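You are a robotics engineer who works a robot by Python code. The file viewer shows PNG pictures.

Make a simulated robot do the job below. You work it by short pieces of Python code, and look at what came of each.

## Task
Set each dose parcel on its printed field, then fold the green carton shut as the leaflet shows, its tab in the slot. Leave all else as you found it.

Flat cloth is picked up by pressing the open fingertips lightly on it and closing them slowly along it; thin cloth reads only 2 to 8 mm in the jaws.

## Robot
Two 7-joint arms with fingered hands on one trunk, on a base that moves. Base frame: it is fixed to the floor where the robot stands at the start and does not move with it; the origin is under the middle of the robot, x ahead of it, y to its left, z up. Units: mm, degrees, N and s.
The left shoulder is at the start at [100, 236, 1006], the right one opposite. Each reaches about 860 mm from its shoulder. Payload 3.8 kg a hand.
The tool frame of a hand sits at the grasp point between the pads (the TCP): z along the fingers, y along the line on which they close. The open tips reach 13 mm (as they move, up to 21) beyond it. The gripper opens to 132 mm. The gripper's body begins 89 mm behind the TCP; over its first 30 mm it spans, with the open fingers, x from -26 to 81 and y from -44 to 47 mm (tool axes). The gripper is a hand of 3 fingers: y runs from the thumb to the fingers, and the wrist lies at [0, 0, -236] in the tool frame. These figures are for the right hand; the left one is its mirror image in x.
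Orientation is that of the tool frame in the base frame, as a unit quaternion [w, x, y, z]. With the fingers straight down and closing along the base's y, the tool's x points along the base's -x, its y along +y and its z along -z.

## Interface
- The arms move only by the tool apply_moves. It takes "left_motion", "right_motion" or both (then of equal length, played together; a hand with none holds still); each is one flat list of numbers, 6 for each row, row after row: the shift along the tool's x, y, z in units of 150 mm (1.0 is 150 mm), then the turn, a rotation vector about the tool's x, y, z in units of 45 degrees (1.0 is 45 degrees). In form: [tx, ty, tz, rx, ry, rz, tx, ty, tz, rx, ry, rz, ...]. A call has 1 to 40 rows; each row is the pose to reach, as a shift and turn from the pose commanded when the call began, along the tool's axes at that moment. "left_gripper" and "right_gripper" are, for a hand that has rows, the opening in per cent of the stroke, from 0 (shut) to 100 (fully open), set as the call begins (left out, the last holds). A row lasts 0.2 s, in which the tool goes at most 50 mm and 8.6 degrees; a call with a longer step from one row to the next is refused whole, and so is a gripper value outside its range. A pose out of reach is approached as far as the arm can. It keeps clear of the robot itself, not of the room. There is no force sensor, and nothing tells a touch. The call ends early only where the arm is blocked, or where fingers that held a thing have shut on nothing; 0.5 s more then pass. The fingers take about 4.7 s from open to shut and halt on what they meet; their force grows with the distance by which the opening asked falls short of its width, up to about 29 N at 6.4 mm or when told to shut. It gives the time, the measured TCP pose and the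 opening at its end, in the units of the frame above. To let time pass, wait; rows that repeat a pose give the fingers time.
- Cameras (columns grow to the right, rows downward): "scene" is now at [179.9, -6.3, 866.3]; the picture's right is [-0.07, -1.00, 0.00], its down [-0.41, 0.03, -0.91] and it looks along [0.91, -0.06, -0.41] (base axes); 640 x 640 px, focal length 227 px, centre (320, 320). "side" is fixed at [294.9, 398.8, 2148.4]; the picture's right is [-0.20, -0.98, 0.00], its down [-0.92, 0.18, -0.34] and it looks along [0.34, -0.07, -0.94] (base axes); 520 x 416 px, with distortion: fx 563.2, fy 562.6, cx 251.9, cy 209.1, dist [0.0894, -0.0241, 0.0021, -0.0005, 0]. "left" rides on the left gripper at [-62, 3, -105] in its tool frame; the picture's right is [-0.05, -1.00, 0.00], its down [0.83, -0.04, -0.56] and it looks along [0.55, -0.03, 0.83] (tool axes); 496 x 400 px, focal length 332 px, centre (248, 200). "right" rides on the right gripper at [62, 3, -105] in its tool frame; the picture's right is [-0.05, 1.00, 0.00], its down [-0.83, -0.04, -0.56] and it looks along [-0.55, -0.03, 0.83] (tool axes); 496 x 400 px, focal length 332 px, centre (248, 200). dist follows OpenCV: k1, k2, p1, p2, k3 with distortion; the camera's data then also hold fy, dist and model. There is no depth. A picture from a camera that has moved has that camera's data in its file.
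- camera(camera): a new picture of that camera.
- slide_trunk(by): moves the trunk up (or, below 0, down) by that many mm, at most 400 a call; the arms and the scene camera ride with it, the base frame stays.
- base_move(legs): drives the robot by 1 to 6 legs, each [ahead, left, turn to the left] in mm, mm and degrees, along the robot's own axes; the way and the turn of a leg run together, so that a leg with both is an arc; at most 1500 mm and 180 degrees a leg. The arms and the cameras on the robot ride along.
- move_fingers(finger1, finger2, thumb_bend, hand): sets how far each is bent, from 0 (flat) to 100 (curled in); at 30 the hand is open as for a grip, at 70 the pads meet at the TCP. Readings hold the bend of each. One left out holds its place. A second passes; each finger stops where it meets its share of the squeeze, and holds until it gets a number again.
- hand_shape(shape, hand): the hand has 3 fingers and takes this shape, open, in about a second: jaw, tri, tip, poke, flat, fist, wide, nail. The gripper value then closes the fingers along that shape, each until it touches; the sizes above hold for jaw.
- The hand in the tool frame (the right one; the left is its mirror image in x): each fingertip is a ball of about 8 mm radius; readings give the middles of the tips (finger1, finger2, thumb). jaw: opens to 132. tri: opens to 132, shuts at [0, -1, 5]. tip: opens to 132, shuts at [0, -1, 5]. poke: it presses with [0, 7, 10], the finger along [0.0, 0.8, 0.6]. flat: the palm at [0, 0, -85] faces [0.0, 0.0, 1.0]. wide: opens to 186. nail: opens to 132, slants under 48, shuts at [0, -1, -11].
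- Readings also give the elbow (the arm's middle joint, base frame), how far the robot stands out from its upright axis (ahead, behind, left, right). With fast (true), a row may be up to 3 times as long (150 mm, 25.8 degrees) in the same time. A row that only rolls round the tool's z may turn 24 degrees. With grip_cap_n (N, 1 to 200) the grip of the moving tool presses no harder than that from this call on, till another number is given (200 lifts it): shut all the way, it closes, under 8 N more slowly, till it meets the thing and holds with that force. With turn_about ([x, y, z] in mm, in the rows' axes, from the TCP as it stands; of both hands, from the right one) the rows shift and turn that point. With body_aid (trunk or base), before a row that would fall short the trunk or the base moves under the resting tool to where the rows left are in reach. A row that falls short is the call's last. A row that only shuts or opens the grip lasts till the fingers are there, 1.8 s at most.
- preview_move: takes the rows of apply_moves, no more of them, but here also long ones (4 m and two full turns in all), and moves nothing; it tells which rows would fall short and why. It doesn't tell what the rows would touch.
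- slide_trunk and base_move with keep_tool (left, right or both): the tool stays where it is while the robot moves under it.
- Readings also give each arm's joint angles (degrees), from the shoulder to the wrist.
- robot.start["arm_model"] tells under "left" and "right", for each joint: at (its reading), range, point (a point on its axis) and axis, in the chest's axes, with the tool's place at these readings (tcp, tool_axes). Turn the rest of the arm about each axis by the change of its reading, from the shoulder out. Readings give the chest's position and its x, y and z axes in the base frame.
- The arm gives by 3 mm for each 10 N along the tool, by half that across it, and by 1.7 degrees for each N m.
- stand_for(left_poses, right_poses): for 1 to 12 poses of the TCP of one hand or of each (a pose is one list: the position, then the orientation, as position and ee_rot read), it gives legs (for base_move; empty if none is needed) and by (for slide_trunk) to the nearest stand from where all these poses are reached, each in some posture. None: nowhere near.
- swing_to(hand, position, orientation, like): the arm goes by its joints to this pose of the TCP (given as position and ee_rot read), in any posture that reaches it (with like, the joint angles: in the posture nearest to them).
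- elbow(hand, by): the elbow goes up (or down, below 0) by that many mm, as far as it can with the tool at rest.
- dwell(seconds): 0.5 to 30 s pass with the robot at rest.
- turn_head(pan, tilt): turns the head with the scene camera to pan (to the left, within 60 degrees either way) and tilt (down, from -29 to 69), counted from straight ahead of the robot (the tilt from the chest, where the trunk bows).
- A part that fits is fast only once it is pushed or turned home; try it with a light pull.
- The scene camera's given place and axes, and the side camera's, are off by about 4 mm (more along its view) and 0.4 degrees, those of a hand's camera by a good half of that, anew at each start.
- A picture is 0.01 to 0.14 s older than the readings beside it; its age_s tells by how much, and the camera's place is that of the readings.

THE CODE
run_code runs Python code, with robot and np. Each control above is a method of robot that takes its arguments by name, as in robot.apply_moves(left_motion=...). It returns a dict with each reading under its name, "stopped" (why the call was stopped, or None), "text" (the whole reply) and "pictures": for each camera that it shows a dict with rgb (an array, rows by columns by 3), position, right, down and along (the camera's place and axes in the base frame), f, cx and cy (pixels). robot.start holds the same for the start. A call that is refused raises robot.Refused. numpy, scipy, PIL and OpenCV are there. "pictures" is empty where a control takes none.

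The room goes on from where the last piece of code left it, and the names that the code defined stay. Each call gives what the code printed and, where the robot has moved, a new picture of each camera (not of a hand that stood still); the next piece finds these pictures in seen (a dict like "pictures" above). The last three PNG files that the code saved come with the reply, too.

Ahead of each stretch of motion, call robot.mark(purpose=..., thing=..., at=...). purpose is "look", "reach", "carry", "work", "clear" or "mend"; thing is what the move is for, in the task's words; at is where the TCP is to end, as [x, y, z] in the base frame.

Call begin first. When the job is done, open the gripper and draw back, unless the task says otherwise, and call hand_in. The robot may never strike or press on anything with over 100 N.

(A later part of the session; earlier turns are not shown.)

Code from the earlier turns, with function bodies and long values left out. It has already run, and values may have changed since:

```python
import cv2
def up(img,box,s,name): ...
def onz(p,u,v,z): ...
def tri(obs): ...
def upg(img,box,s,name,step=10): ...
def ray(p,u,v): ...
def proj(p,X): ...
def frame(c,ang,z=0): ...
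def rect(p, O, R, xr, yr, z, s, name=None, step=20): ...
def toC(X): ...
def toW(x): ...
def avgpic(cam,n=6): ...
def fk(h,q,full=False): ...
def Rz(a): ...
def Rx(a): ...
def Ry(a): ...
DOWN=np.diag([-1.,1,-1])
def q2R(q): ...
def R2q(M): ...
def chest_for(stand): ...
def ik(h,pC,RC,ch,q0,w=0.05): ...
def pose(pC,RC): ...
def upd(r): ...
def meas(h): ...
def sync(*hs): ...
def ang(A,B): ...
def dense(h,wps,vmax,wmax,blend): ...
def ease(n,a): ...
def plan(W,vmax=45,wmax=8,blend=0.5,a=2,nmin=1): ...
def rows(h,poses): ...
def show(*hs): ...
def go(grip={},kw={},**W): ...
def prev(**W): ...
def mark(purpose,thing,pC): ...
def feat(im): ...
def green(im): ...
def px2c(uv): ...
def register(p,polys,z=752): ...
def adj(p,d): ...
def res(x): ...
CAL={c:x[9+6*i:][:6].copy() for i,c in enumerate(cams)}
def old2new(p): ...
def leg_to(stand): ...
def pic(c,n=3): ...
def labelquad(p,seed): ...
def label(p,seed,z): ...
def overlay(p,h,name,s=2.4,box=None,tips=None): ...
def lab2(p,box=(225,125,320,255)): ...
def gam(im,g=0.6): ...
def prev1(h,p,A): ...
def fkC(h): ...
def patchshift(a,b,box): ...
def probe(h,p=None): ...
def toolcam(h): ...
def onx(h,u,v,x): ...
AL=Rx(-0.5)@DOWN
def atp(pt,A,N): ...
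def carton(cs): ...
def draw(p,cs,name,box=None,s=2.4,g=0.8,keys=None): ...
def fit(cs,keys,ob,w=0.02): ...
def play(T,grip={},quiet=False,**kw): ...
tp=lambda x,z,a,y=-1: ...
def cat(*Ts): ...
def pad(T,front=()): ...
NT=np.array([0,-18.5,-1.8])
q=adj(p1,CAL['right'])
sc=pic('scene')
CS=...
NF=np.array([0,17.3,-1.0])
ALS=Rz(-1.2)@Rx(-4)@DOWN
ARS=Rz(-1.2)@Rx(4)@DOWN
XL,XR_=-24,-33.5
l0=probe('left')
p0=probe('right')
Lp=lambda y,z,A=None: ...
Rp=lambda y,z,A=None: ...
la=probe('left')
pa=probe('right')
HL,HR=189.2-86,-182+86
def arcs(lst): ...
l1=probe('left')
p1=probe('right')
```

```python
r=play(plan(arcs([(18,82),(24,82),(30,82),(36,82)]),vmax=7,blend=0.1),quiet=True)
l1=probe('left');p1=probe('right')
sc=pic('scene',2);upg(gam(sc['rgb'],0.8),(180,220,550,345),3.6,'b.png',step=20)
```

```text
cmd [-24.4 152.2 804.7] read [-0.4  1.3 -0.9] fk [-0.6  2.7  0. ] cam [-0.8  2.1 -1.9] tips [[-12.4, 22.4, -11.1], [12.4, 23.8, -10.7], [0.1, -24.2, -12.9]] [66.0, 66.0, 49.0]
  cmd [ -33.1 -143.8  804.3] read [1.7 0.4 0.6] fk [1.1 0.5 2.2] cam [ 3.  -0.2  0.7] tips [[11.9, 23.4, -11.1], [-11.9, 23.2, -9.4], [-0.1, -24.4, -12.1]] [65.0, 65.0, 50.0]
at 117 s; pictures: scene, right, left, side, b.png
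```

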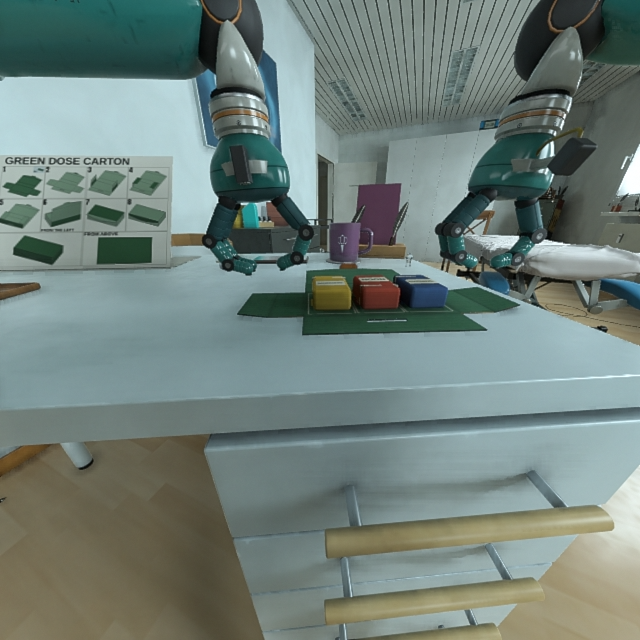

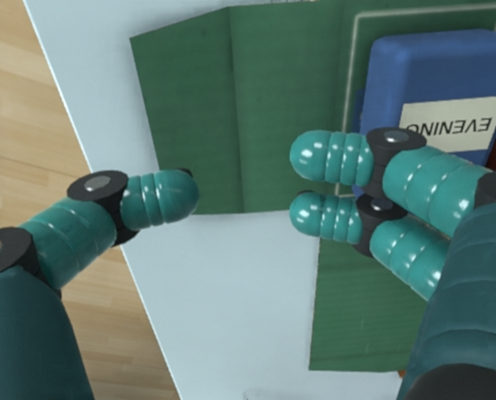

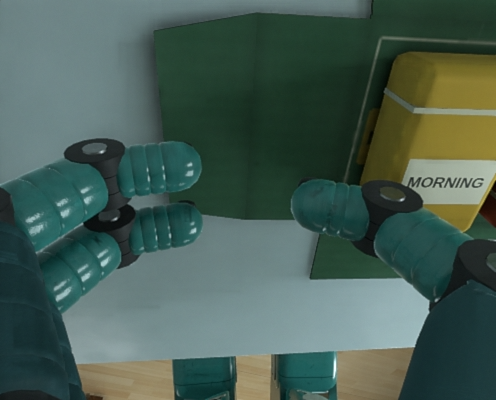

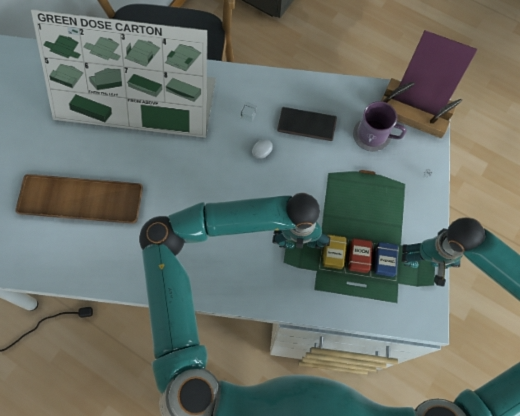

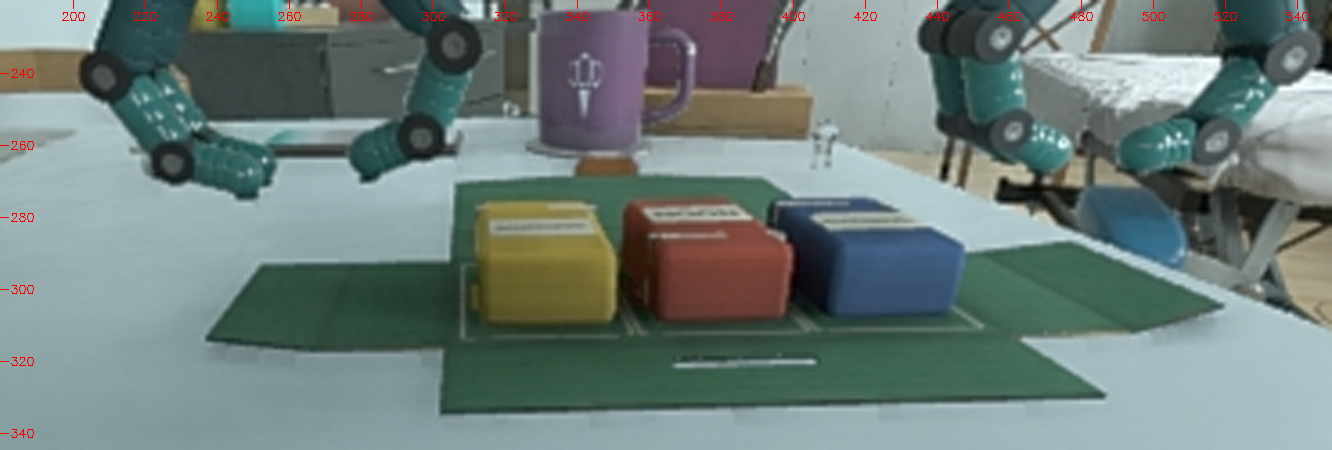

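```python
q=adj(p1,CAL['right']);ql=adj(l1,CAL['left'])
def sub(p,uv,w=3):
    g=cv2.cvtColor(p['rgb'],cv2.COLOR_RGB2GRAY)
    c=cv2.cornerSubPix(g,np.float32([[uv]]),(w,w),(-1,-1),(3,30,0.01))[0,0]
    return tuple(c) if np.linalg.norm(c-uv)<2.5 else uv
a=fit(CS,['x','y','yaw','wr','fr'],[(q,'fr',1,sub(q,(130,38))),(q,'fr',0,(230,7)),(q,'fr',3,(244,212)),(q,'flap',1,sub(q,(309,370)))])
b=fit(CS,['x','y','yaw','wl','fl'],[(ql,'fl',2,sub(ql,(154,31))),(ql,'fl',3,(256,13)),(ql,'fl',0,(246,219)),(ql,'wl',3,(369,19)),(ql,'fw',2,sub(ql,(311,278)))])
CS=fit(CS,['x','y','yaw','wl','fl','wr','fr'],[(sc,'fl',1,(236.8,313.3)),(sc,'fl',2,(252,293)),(sc,'fl',0,(266,316)),(sc,'fr',1,(519.5,304.3)),(sc,'fr',2,(477,286.3)),(sc,'fr',0,(494,310.6)),(sc,'fw',1,(486.5,329)),(sc,'fw',2,(302,333.5))])
M=carton(CS);print(M['fl'][1:3],M['fr'][1:3])
draw(q,a,'a.png');draw(ql,b,'b.png')
```

```text
{'x': -27.2, 'y': 3.5, 'yaw': -1.4, 'flap': 0, 'tab': 94.8, 'wr': -0.6, 'fr': 11.1} rms 0.97
{'x': -27.8, 'y': 2.3, 'yaw': -1.2, 'flap': 0, 'tab': 94.8, 'wr': 0, 'fr': 0, 'wl': 2.3, 'fl': -1.4} rms 1.13
{'x': -25.1, 'y': 1.6, 'yaw': -1.2, 'flap': 0, 'tab': 94.8, 'wr': 0.6, 'fr': 6.9, 'wl': 0.0, 'fl': 1.8} rms 0.23
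[[-63.7 189.9 758.5]
 [ 21.3 188.1 758.5]] [[ -71.5 -184.6  762.9]
 [  13.5 -186.4  762.9]]
at 117 s; pictures: a.png, b.png
```

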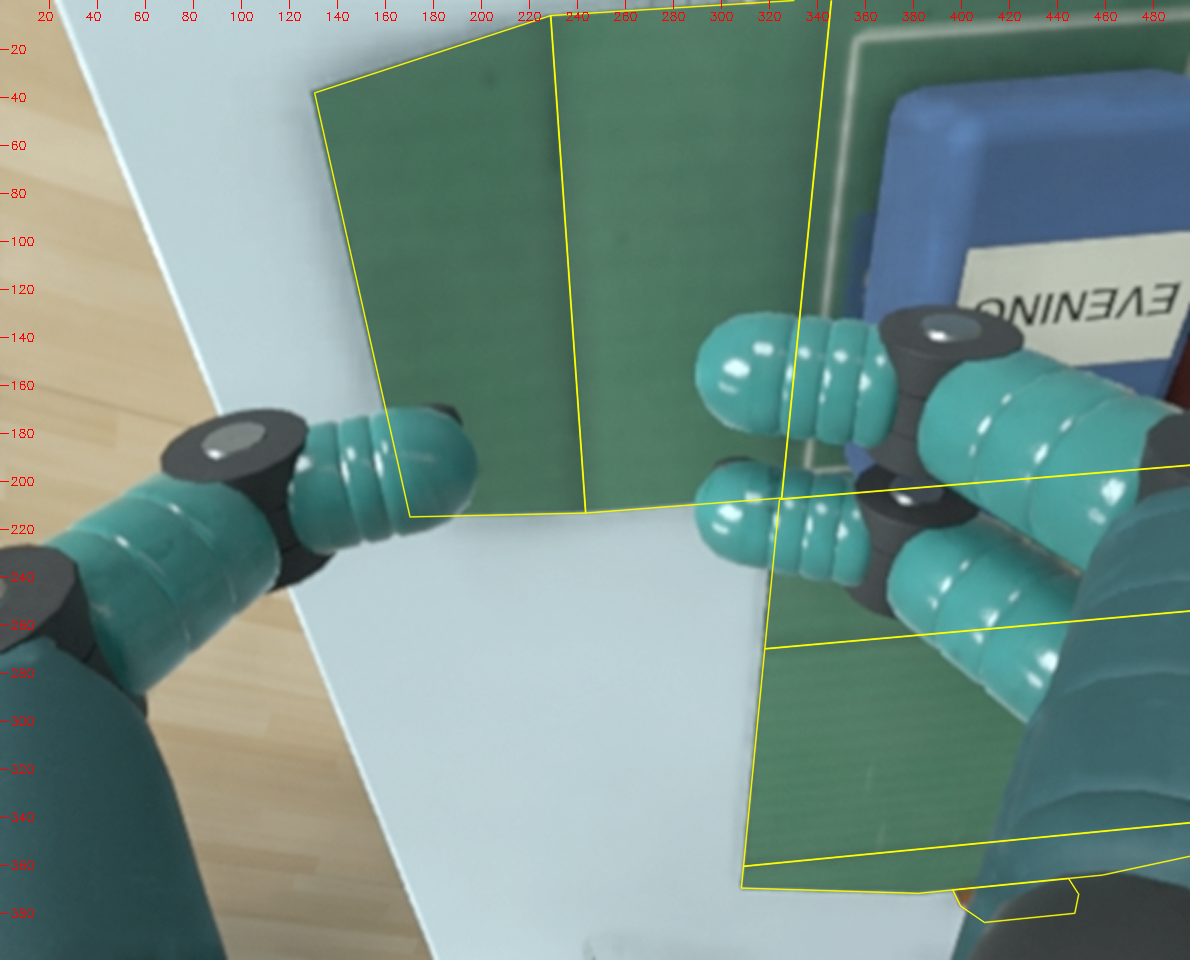

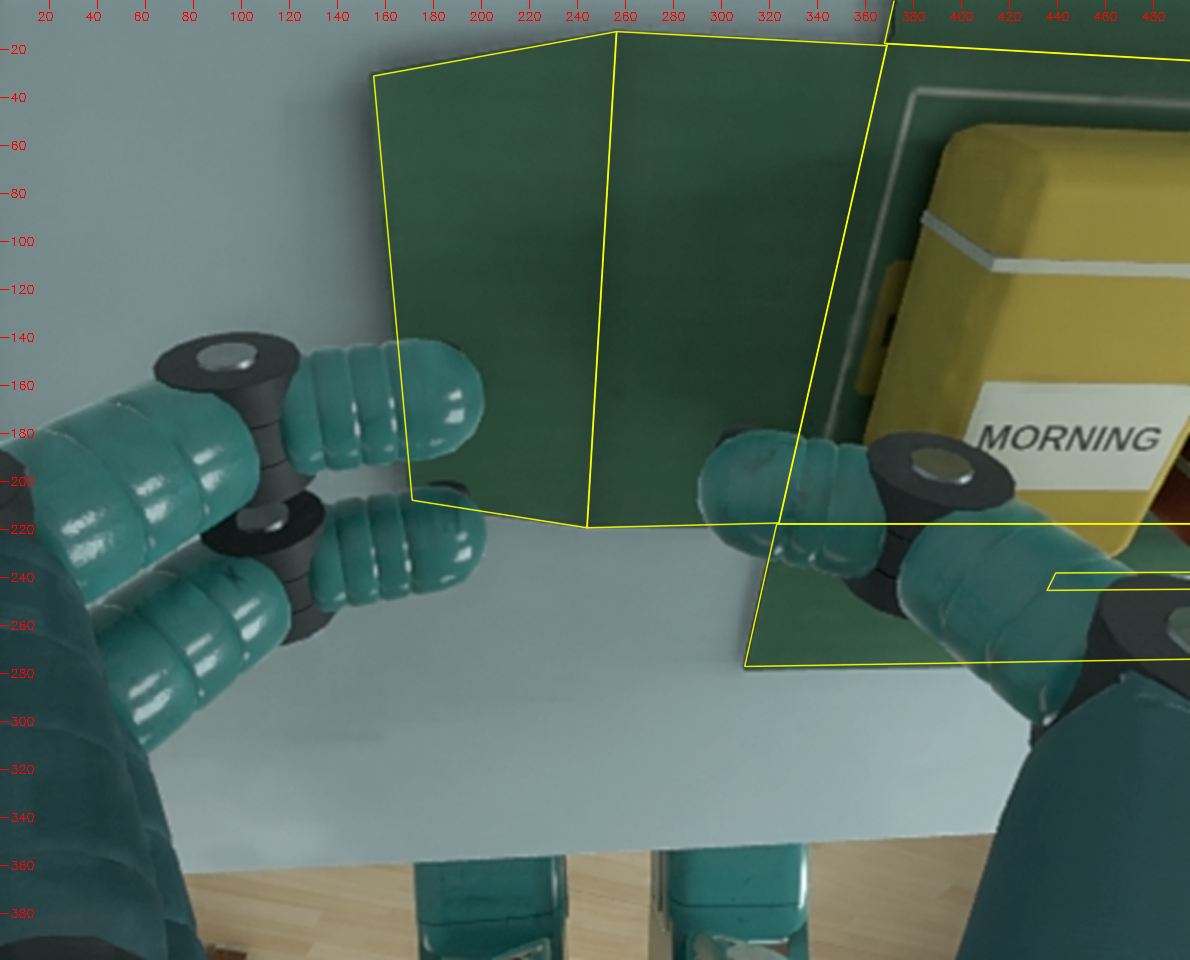

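```python
r=play(plan({'left':[Lp(194,775),Lp(194,755.5)],'right':[Rp(-189,779),Rp(-188,760)]},vmax=12,blend=0.2),quiet=True)
r=play(plan({'left':[Lp(184.5,755.5)],'right':[Rp(-178.5,760.3)]},vmax=3),quiet=True)
l1=probe('left');p1=probe('right')
upg(gam(l1['rgb'],0.6),(100,100,360,280),4,'a.png');upg(gam(p1['rgb'],0.7),(100,100,360,280),4,'b.png')
```

```text
cmd [-24.4 167.2 755.7] read [-1.3  3.6  0.6] fk [-0.4  4.2  0.3] cam [0.1 3.4 0.3] tips [[-12.4, 25.3, -9.3], [12.0, 25.4, -9.8], [0.1, -24.2, -12.9]] [64.0, 64.0, 50.0]
  cmd [ -33.1 -159.9  759.8] read [ 1.2 -2.1  0. ] fk [ 1.7 -1.3 -0.9] cam [ 1.6 -1.4 -2.2] tips [[11.9, 23.4, -11.1], [-11.9, 23.2, -9.4], [0.4, -26.3, -11.0]] [65.0, 65.0, 48.0]
at 121 s; pictures: scene, right, left, side, a.png, b.png
```

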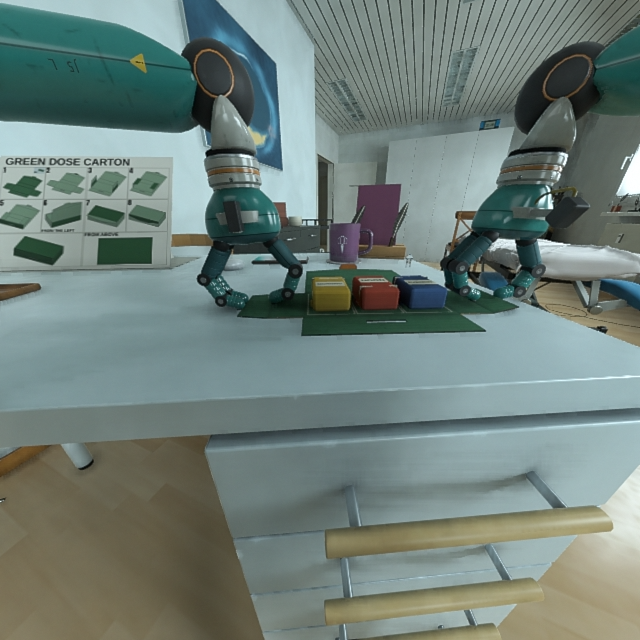

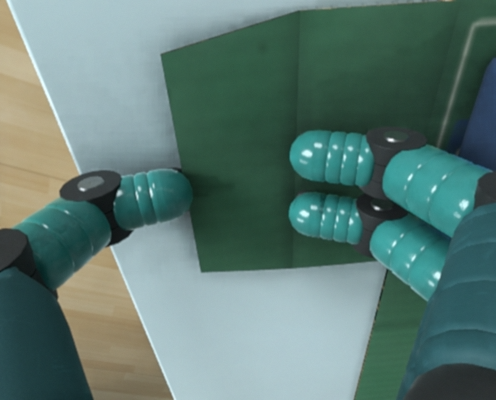

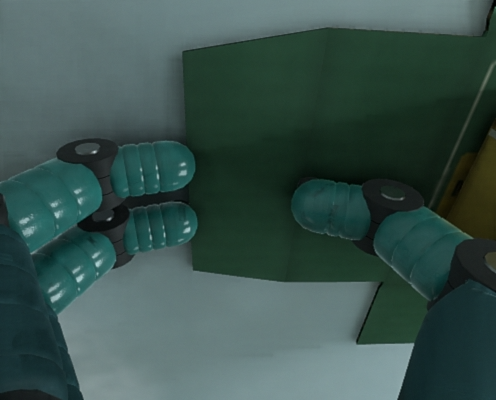

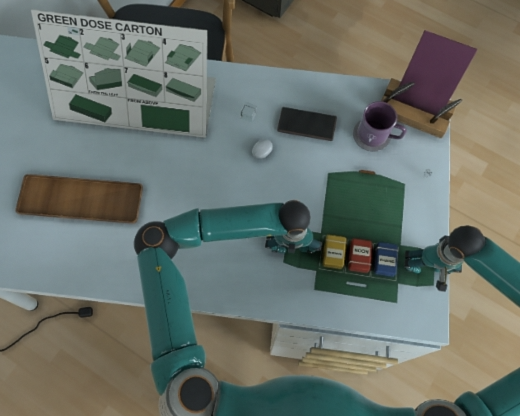

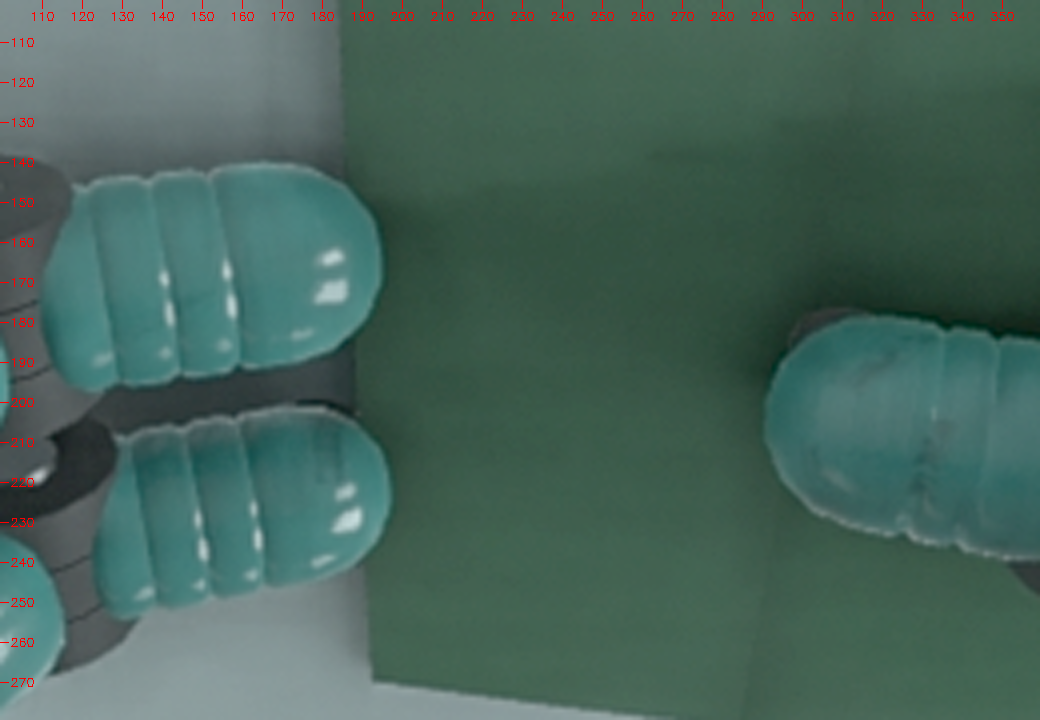

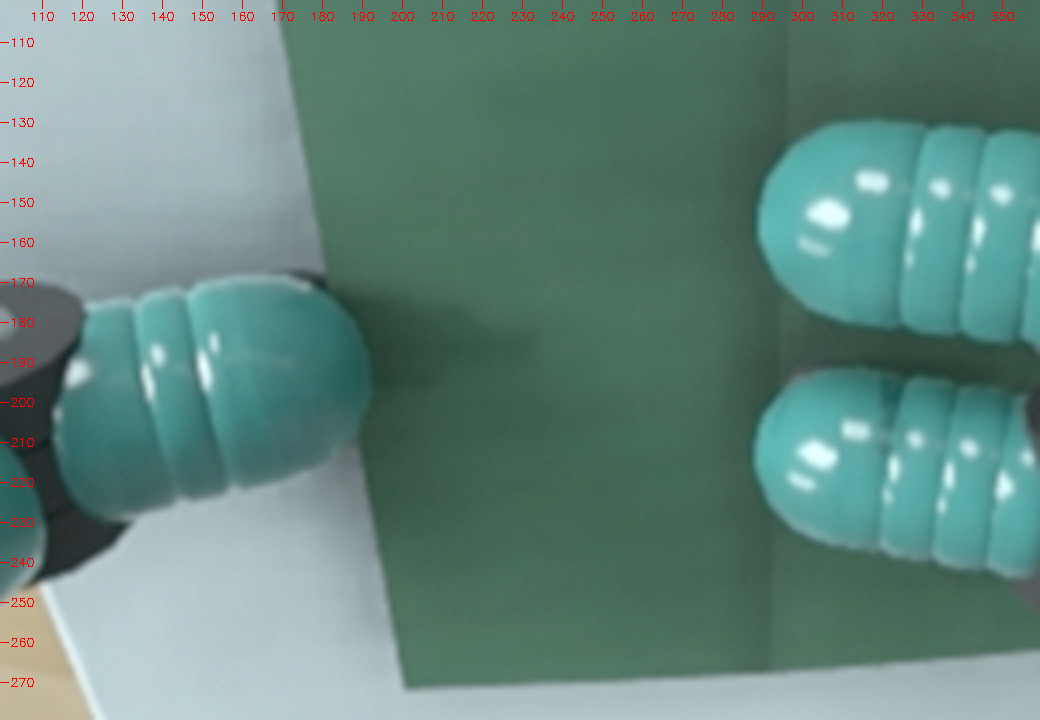

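```python
def tl(t): return Rz(-1.2)@Rx(-t)@DOWN
def tr(t): return Rz(-1.2)@Rx(t)@DOWN
def farc(lst,rr=35.3): return {'left':[Lp(150+rr*np.cos(np.radians(a)),756.5+rr*np.sin(np.radians(a)),tl(4-0.36*a)) for a in lst],'right':[Rp(-143.5-rr*np.cos(np.radians(a)),756.8+rr*np.sin(np.radians(a)),tr(4-0.36*a)) for a in lst]}
r=play(plan(farc([12,20,28,36,44,52]),vmax=4,wmax=3,blend=0.1),quiet=True)
l1=probe('left');p1=probe('right')
sc=pic('scene',2);upg(gam(sc['rgb'],0.8),(180,220,550,345),3.6,'b.png',step=20)
```

```text
cmd [-24.3 155.3 779. ] read [0.3 4.6 1.7] fk [0.3 5.8 0.8] cam [0.2 4.7 0.9] tips [[-11.2, 22.5, -12.4], [12.6, 22.4, -10.8], [0.1, -24.2, -12.9]] [66.0, 66.0, 50.0]
  cmd [ -33.1 -147.8  778.2] read [ 1.6 -1.9  0.2] fk [ 1.5 -2.8  1.5] cam [ 2.4 -0.9  1.6] tips [[11.9, 23.4, -11.1], [-11.9, 23.2, -9.4], [0.2, -22.8, -13.4]] [65.0, 65.0, 49.0]
at 123 s; pictures: scene, right, left, side, b.png
```

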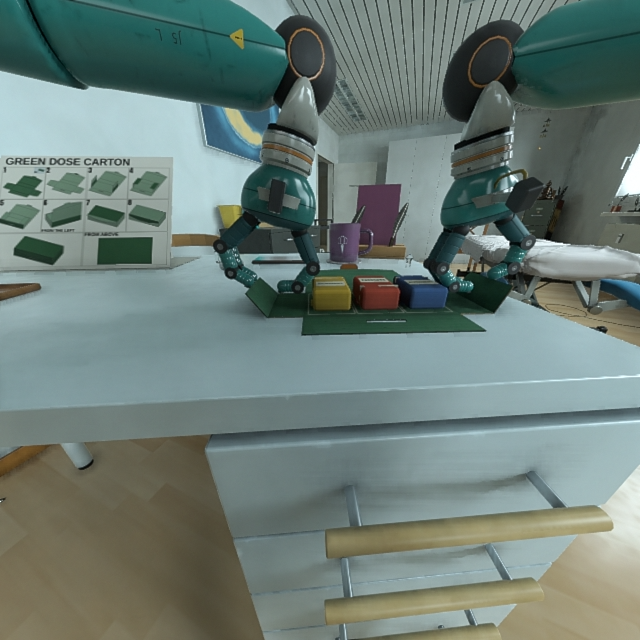

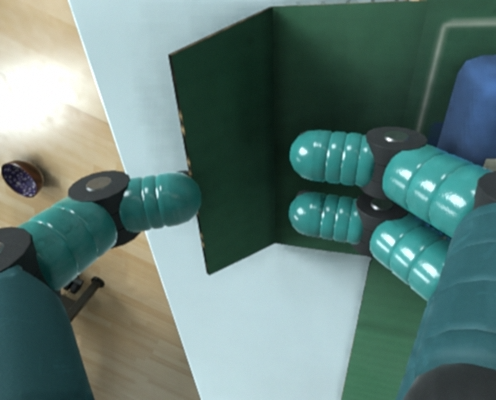

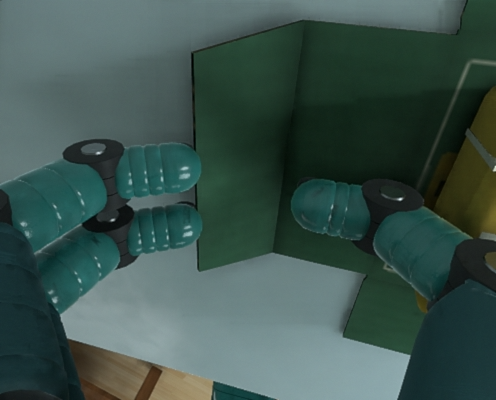

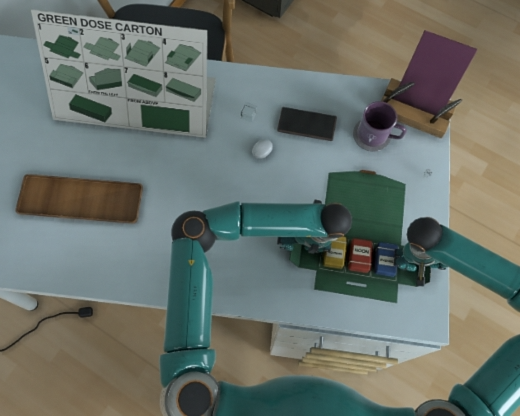

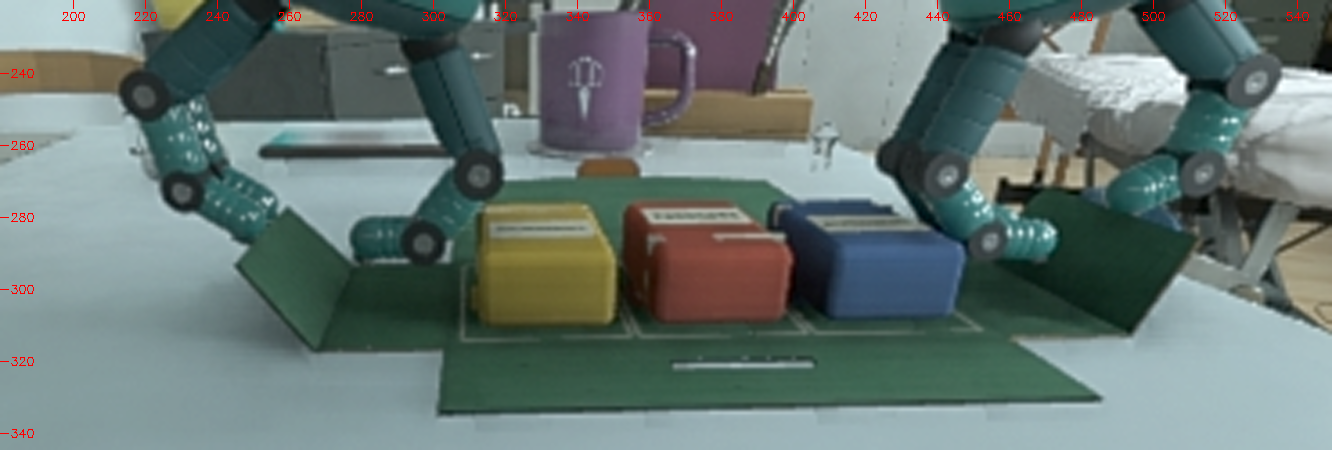

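```python
fit(dict(CS,fl=50,fr=50),['wl','fl','wr','fr'],[(sc,'fl',1,(245,293)),(sc,'fl',2,(259.5,277)),(sc,'fl',0,(266.5,316.5)),(sc,'fr',1,(511.5,284)),(sc,'fr',0,(493,311.5))])
r=play(plan({'left':[Lp(187,778,tl(-4)),Lp(196,768,tl(3)),Lp(193,757.5,tl(6))],'right':[Rp(-181,778,tr(-4)),Rp(-190,768,tr(2)),Rp(-187,757.8,tr(4))]},vmax=9,wmax=5,blend=0.3),quiet=True)
sc=pic('scene',2);upg(gam(sc['rgb'],0.8),(180,240,330,345),8,'a.png');upg(gam(sc['rgb'],0.8),(410,240,560,345),8,'b.png')
l1=probe('left');p1=probe('right')
```

```text
{'x': -25.1, 'y': 1.6, 'yaw': -1.2, 'flap': 0, 'tab': 94.8, 'wr': -0.3, 'fr': 62.4, 'wl': -1.2, 'fl': 51.2} rms 0.46
  cmd [-24.4 175.7 758.3] read [-0.7  1.   0.5] fk [0.2 0.9 0.2] cam [ 1.1  1.6 -0.4] tips [[-12.0, 22.7, -11.8], [12.6, 22.4, -10.8], [0.1, -24.2, -12.9]] [66.0, 66.0, 49.0]
  cmd [ -33.1 -168.4  757.3] read [2.  0.8 0.2] fk [2.6 0.9 0.9] cam [ 2.5  0.6 -0.2] tips [[11.9, 23.4, -11.1], [-12.1, 22.9, -10.9], [0.3, -24.1, -11.4]] [66.0, 66.0, 50.0]
at 125 s; pictures: scene, right, left, side, a.png, b.png
```

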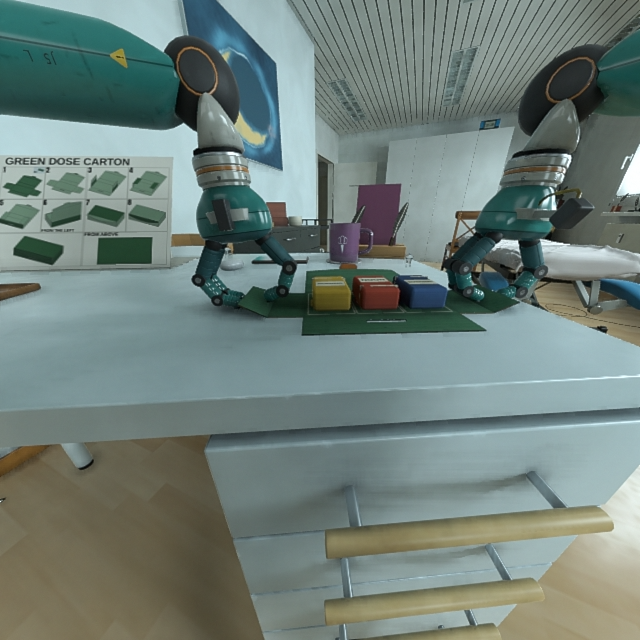

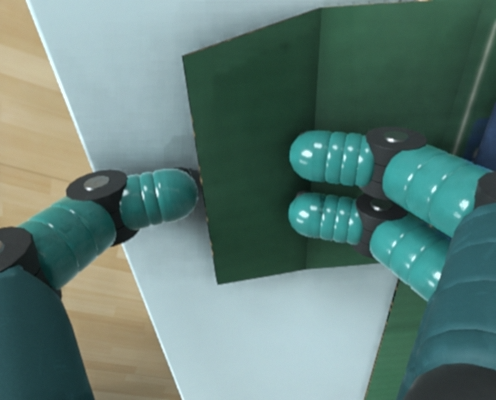

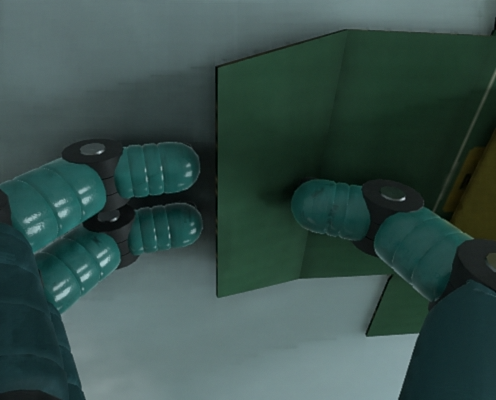

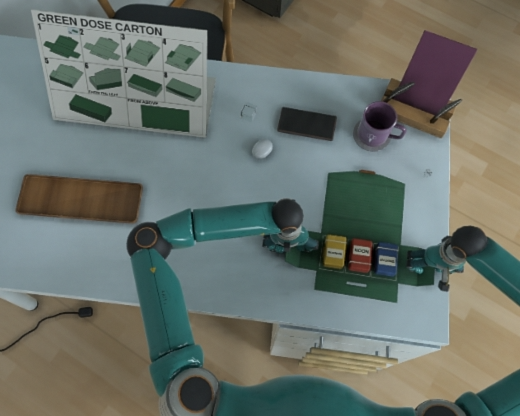

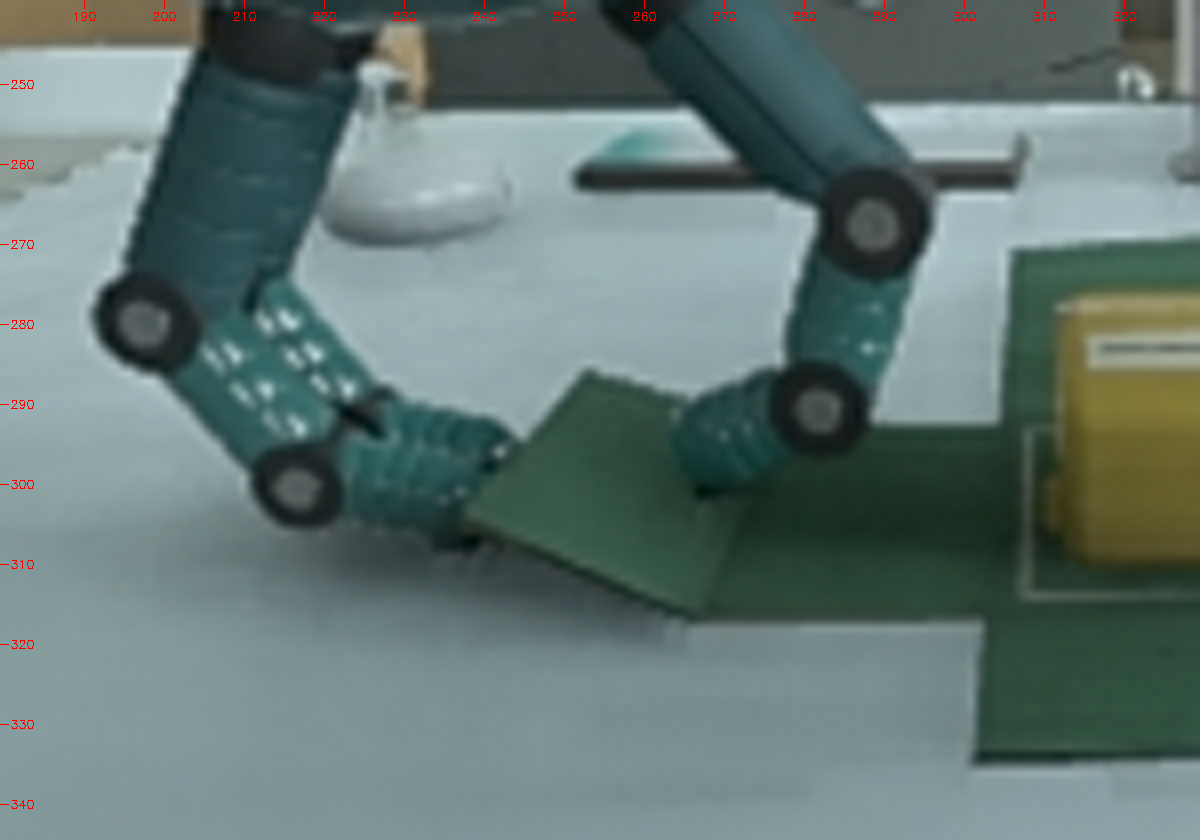

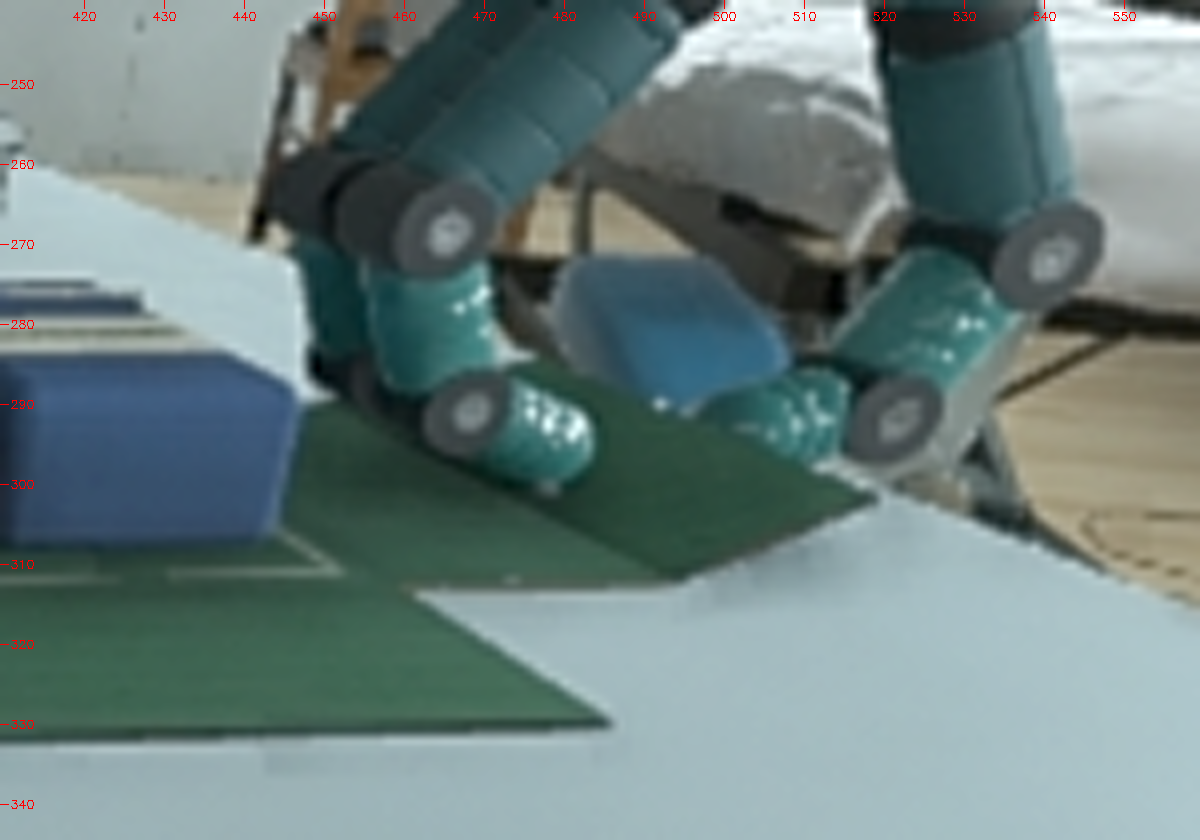

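```python
BF=np.array([0,22.8,-11.2]);BT=np.array([0,-24.1,-11.8])
ZT=756.3
Lb=lambda d,h,t:atp((XL-1.5,102.8+d,ZT+h),tl(t),BF)
Rb=lambda d,h,t:atp((XR_+1.5,-97.8-d,ZT+h),tr(t),BT)
wl=[Lb(93,11,20),Lb(80,13,22),Lb(68,20,24),Lb(55,28,26),Lb(40,33,26)]
wr=[Rb(92,14,19),Rb(80,15.5,21),Rb(68,21,24),Rb(55,28,26),Rb(40,33,26)]
mark('work','side walls of the green carton',Lb(-3,40,17)[0])
r=play(plan({'left':wl,'right':wr},vmax=8,wmax=5,blend=0.2),quiet=True)
sc=pic('scene',2);upg(gam(sc['rgb'],0.8),(200,200,550,345),3.8,'a.png',step=20)
l1=probe('left');p1=probe('right')
```

```text
cmd [-26.  117.4 789.2] read [-1.4  1.9  1. ] fk [-1.9  1.9  0.5] cam [-0.4  1.4 -0.6] tips [[-12.0, 22.7, -11.8], [12.6, 22.4, -10.8], [0.1, -24.2, -12.9]] [66.0, 66.0, 50.0]
  cmd [ -31.4 -111.   789.3] read [ 2.1 -0.9 -0.6] fk [ 1.5 -0.7 -0.2] cam [ 1.6 -0.5 -1.6] tips [[11.3, 23.9, -9.8], [-11.7, 23.3, -10.7], [0.4, -23.6, -12.5]] [65.0, 65.0, 50.0]
at 128 s; pictures: scene, right, left, side, a.png
```

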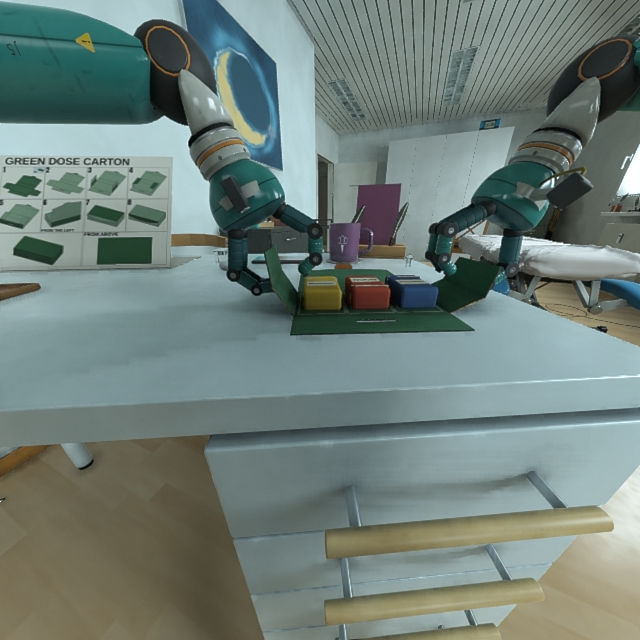

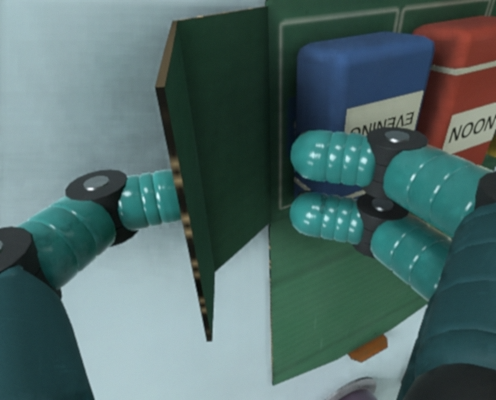

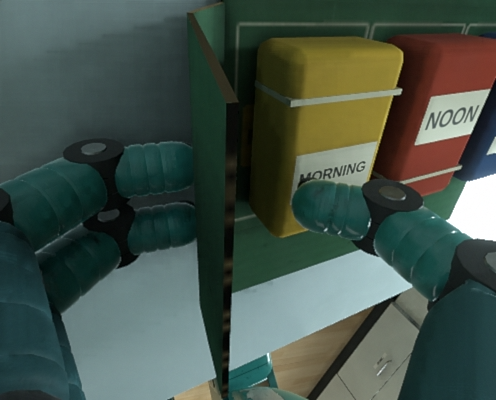

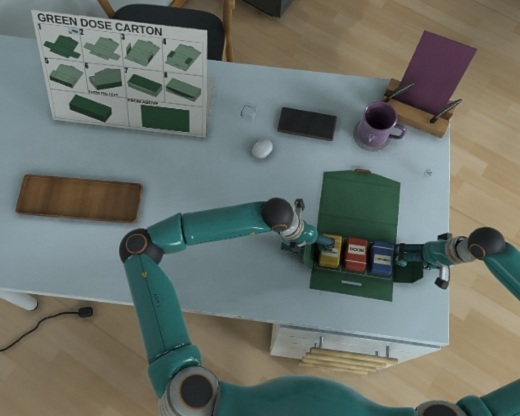

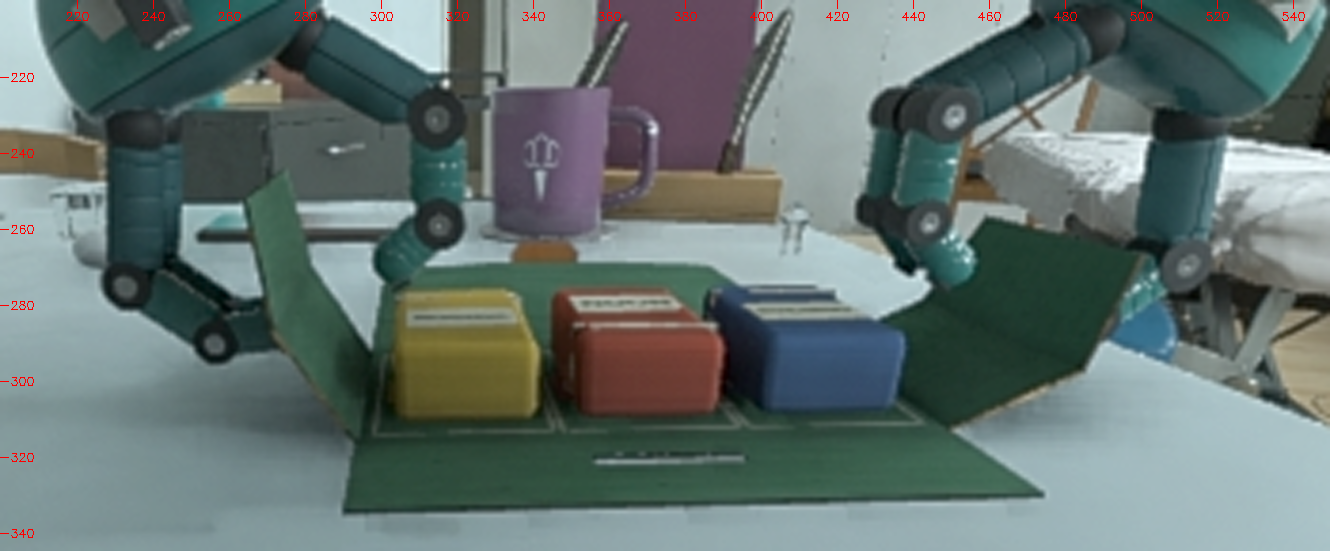

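```python
CS=fit(dict(CS,wl=60,fl=22,wr=28,fr=45),['x','y','yaw','wl','fl','wr','fr'],[(sc,'fl',1,(263.8,252)),(sc,'fl',2,(275,244)),(sc,'fl',0,(272,287)),(sc,'fr',1,(501,266)),(sc,'fr',2,(459.5,256.5)),(sc,'fr',0,(484.5,296.5)),(sc,'fw',1,(474.5,329.3)),(sc,'fw',2,(289.7,334)),(sc,'wr',0,(449.5,312))])
draw(adj(p1,CAL['right']),CS,'a.png');draw(adj(l1,CAL['left']),CS,'b.png')
```

```text
{'x': -23.7, 'y': 14.3, 'yaw': -0.9, 'flap': 0, 'tab': 94.8, 'wr': 26.0, 'fr': 40.9, 'wl': 57.6, 'fl': 24.9} rms 0.53
at 128 s; pictures: a.png, b.png
```

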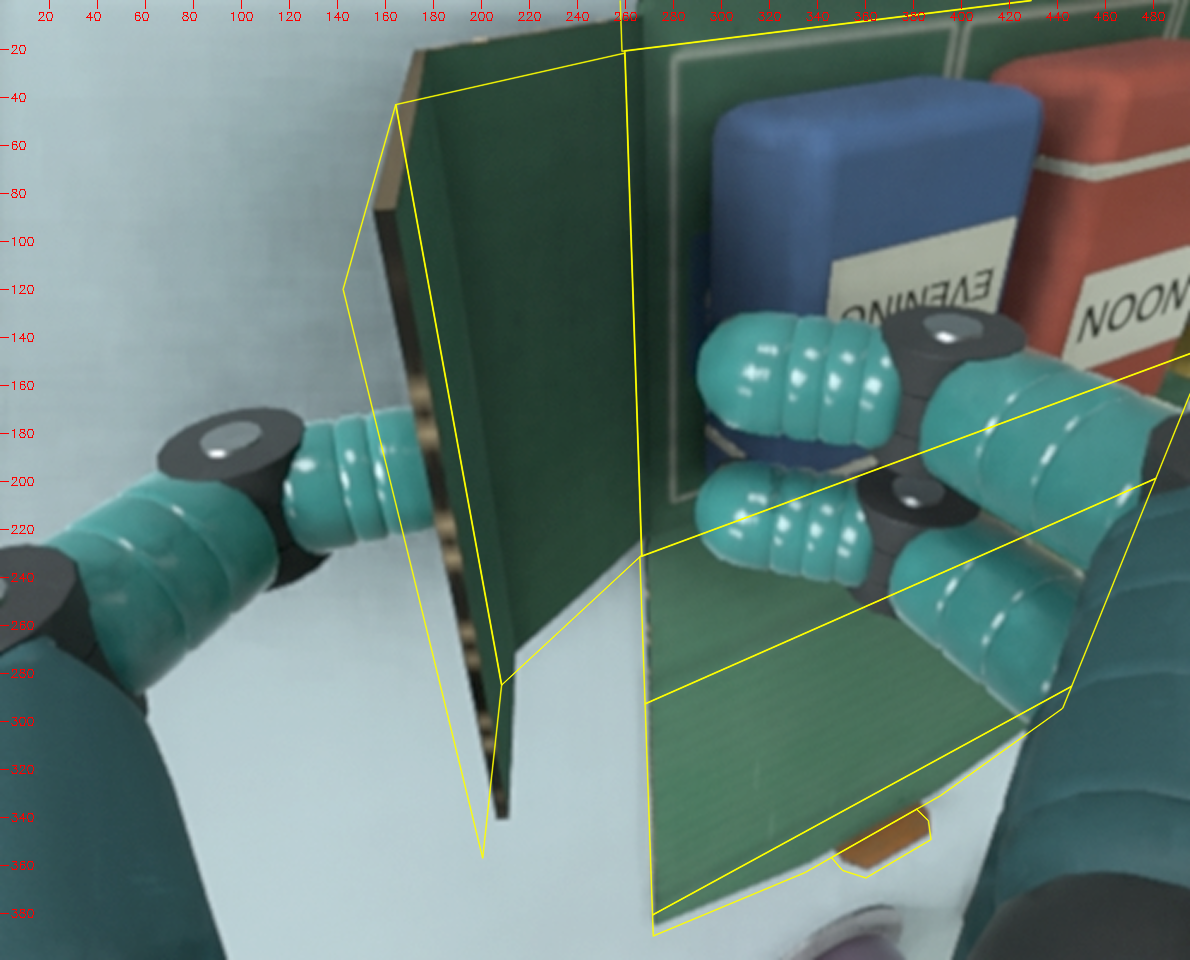

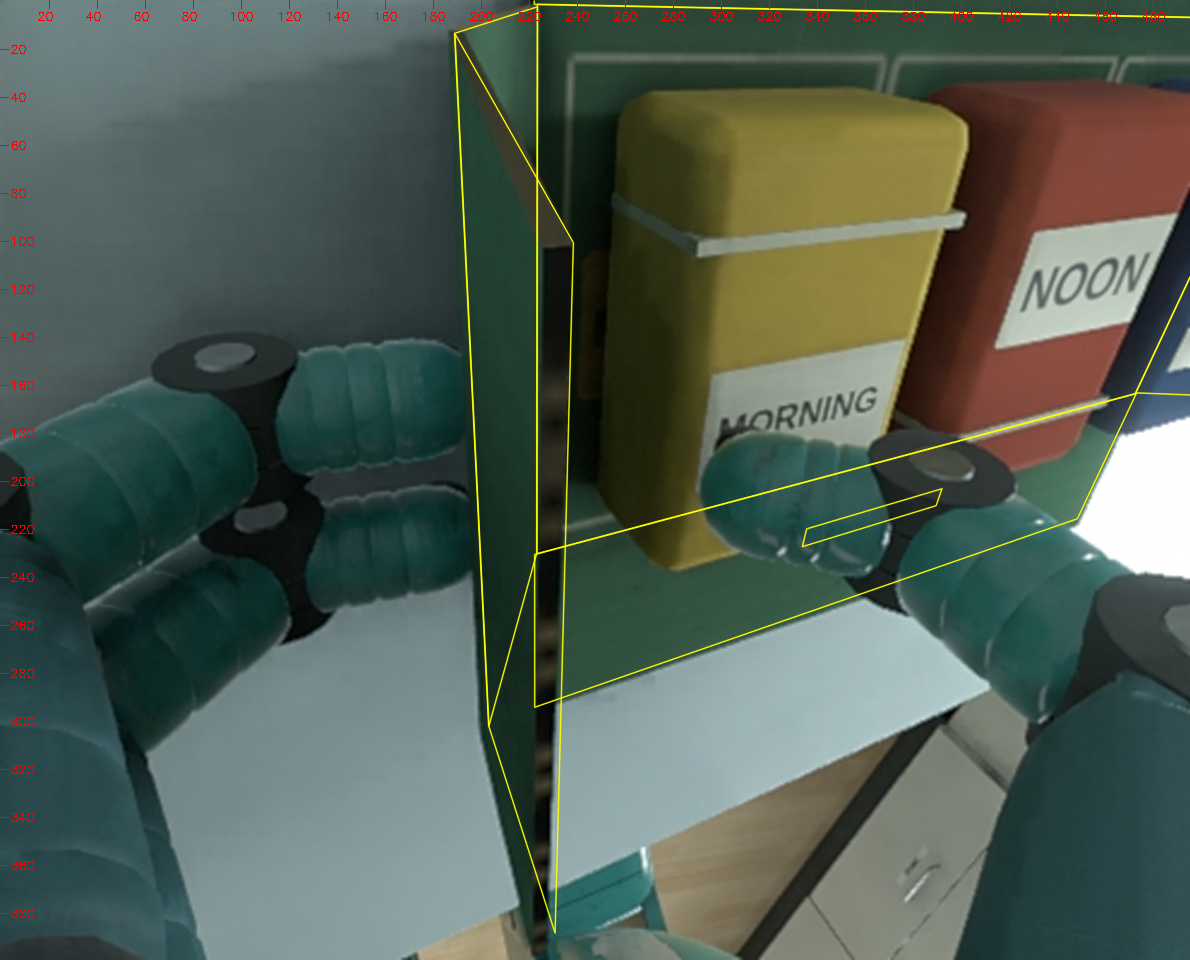

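```python
YC=15.5
Lb=lambda d,h,t:atp((XL-1.5,YC+100.3+d,ZT+h),tl(t),BF)
Rb=lambda d,h,t:atp((XR_+1.5,YC-101.3-d,ZT+h),tr(t),BT)
cs_=lambda a:np.array([np.cos(np.radians(a)),np.sin(np.radians(a))])
def stand_off(ab,t): return 1.5+max(8,11.6*np.cos(np.radians((61-t)-(ab-90))))
def onwall(a,s,t): return np.array([0,1.])+s*cs_(a)+stand_off(a,t)*cs_(a-90)
def onflap(a,b,s,t): return np.array([0,1.])+46.5*cs_(a)+s*cs_(a+b)+stand_off(a+b,t)*cs_(a+b-90)
wr1=[Rb(*onflap(42,42,12.5,26),26),Rb(*onflap(58,41,10.5,26),26)]
wr2=[Rb(*onflap(75,40,8.5,25),25),Rb(*onflap(92,39,7,23),23),Rb(*onflap(106,38,6,21),21)]
wl2=[Lb(*onwall(75,40,25),25),Lb(*onwall(92,39,23),23),Lb(*onwall(106,39,21),21)]
print(onflap(27,43,14.5,26),onwall(58,42,26),onflap(106,38,6,21),onwall(106,39,21))
T1=plan({'right':wr1+wr2},vmax=8,blend=0.2);T2=plan({'left':wl2},vmax=6,blend=0.2)
r=play(pad({**T1,**T2},front=('left',)),quiet=True)
sc=pic('scene',2);upg(gam(sc['rgb'],0.8),(240,200,520,345),4.8,'a.png',step=10)
l1=probe('left');p1=probe('right')
```

```text
[55.3 32.5] [30.3 31.6] [-10.2  59.5] [ 0.9 41.8]
  cmd [-26.   91.4 795.8] read [-1.3  1.4  0.1] fk [-1.8  2.1  0.2] cam [-1.3  2.1 -0. ] tips [[-12.0, 22.7, -11.8], [12.6, 22.4, -10.8], [0.1, -24.2, -12.9]] [66.0, 66.0, 50.0]
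  cmd [-31.4 -48.9 813.5] read [2.6 1.5 0.3] fk [2.2 1.5 0.1] cam [ 3.2  1.2 -0.1] tips [[11.3, 23.9, -9.8], [-11.7, 23.3, -10.7], [-0.3, -24.3, -10.6]] [65.0, 65.0, 51.0]
at 131 s; pictures: scene, right, left, side, a.png
```

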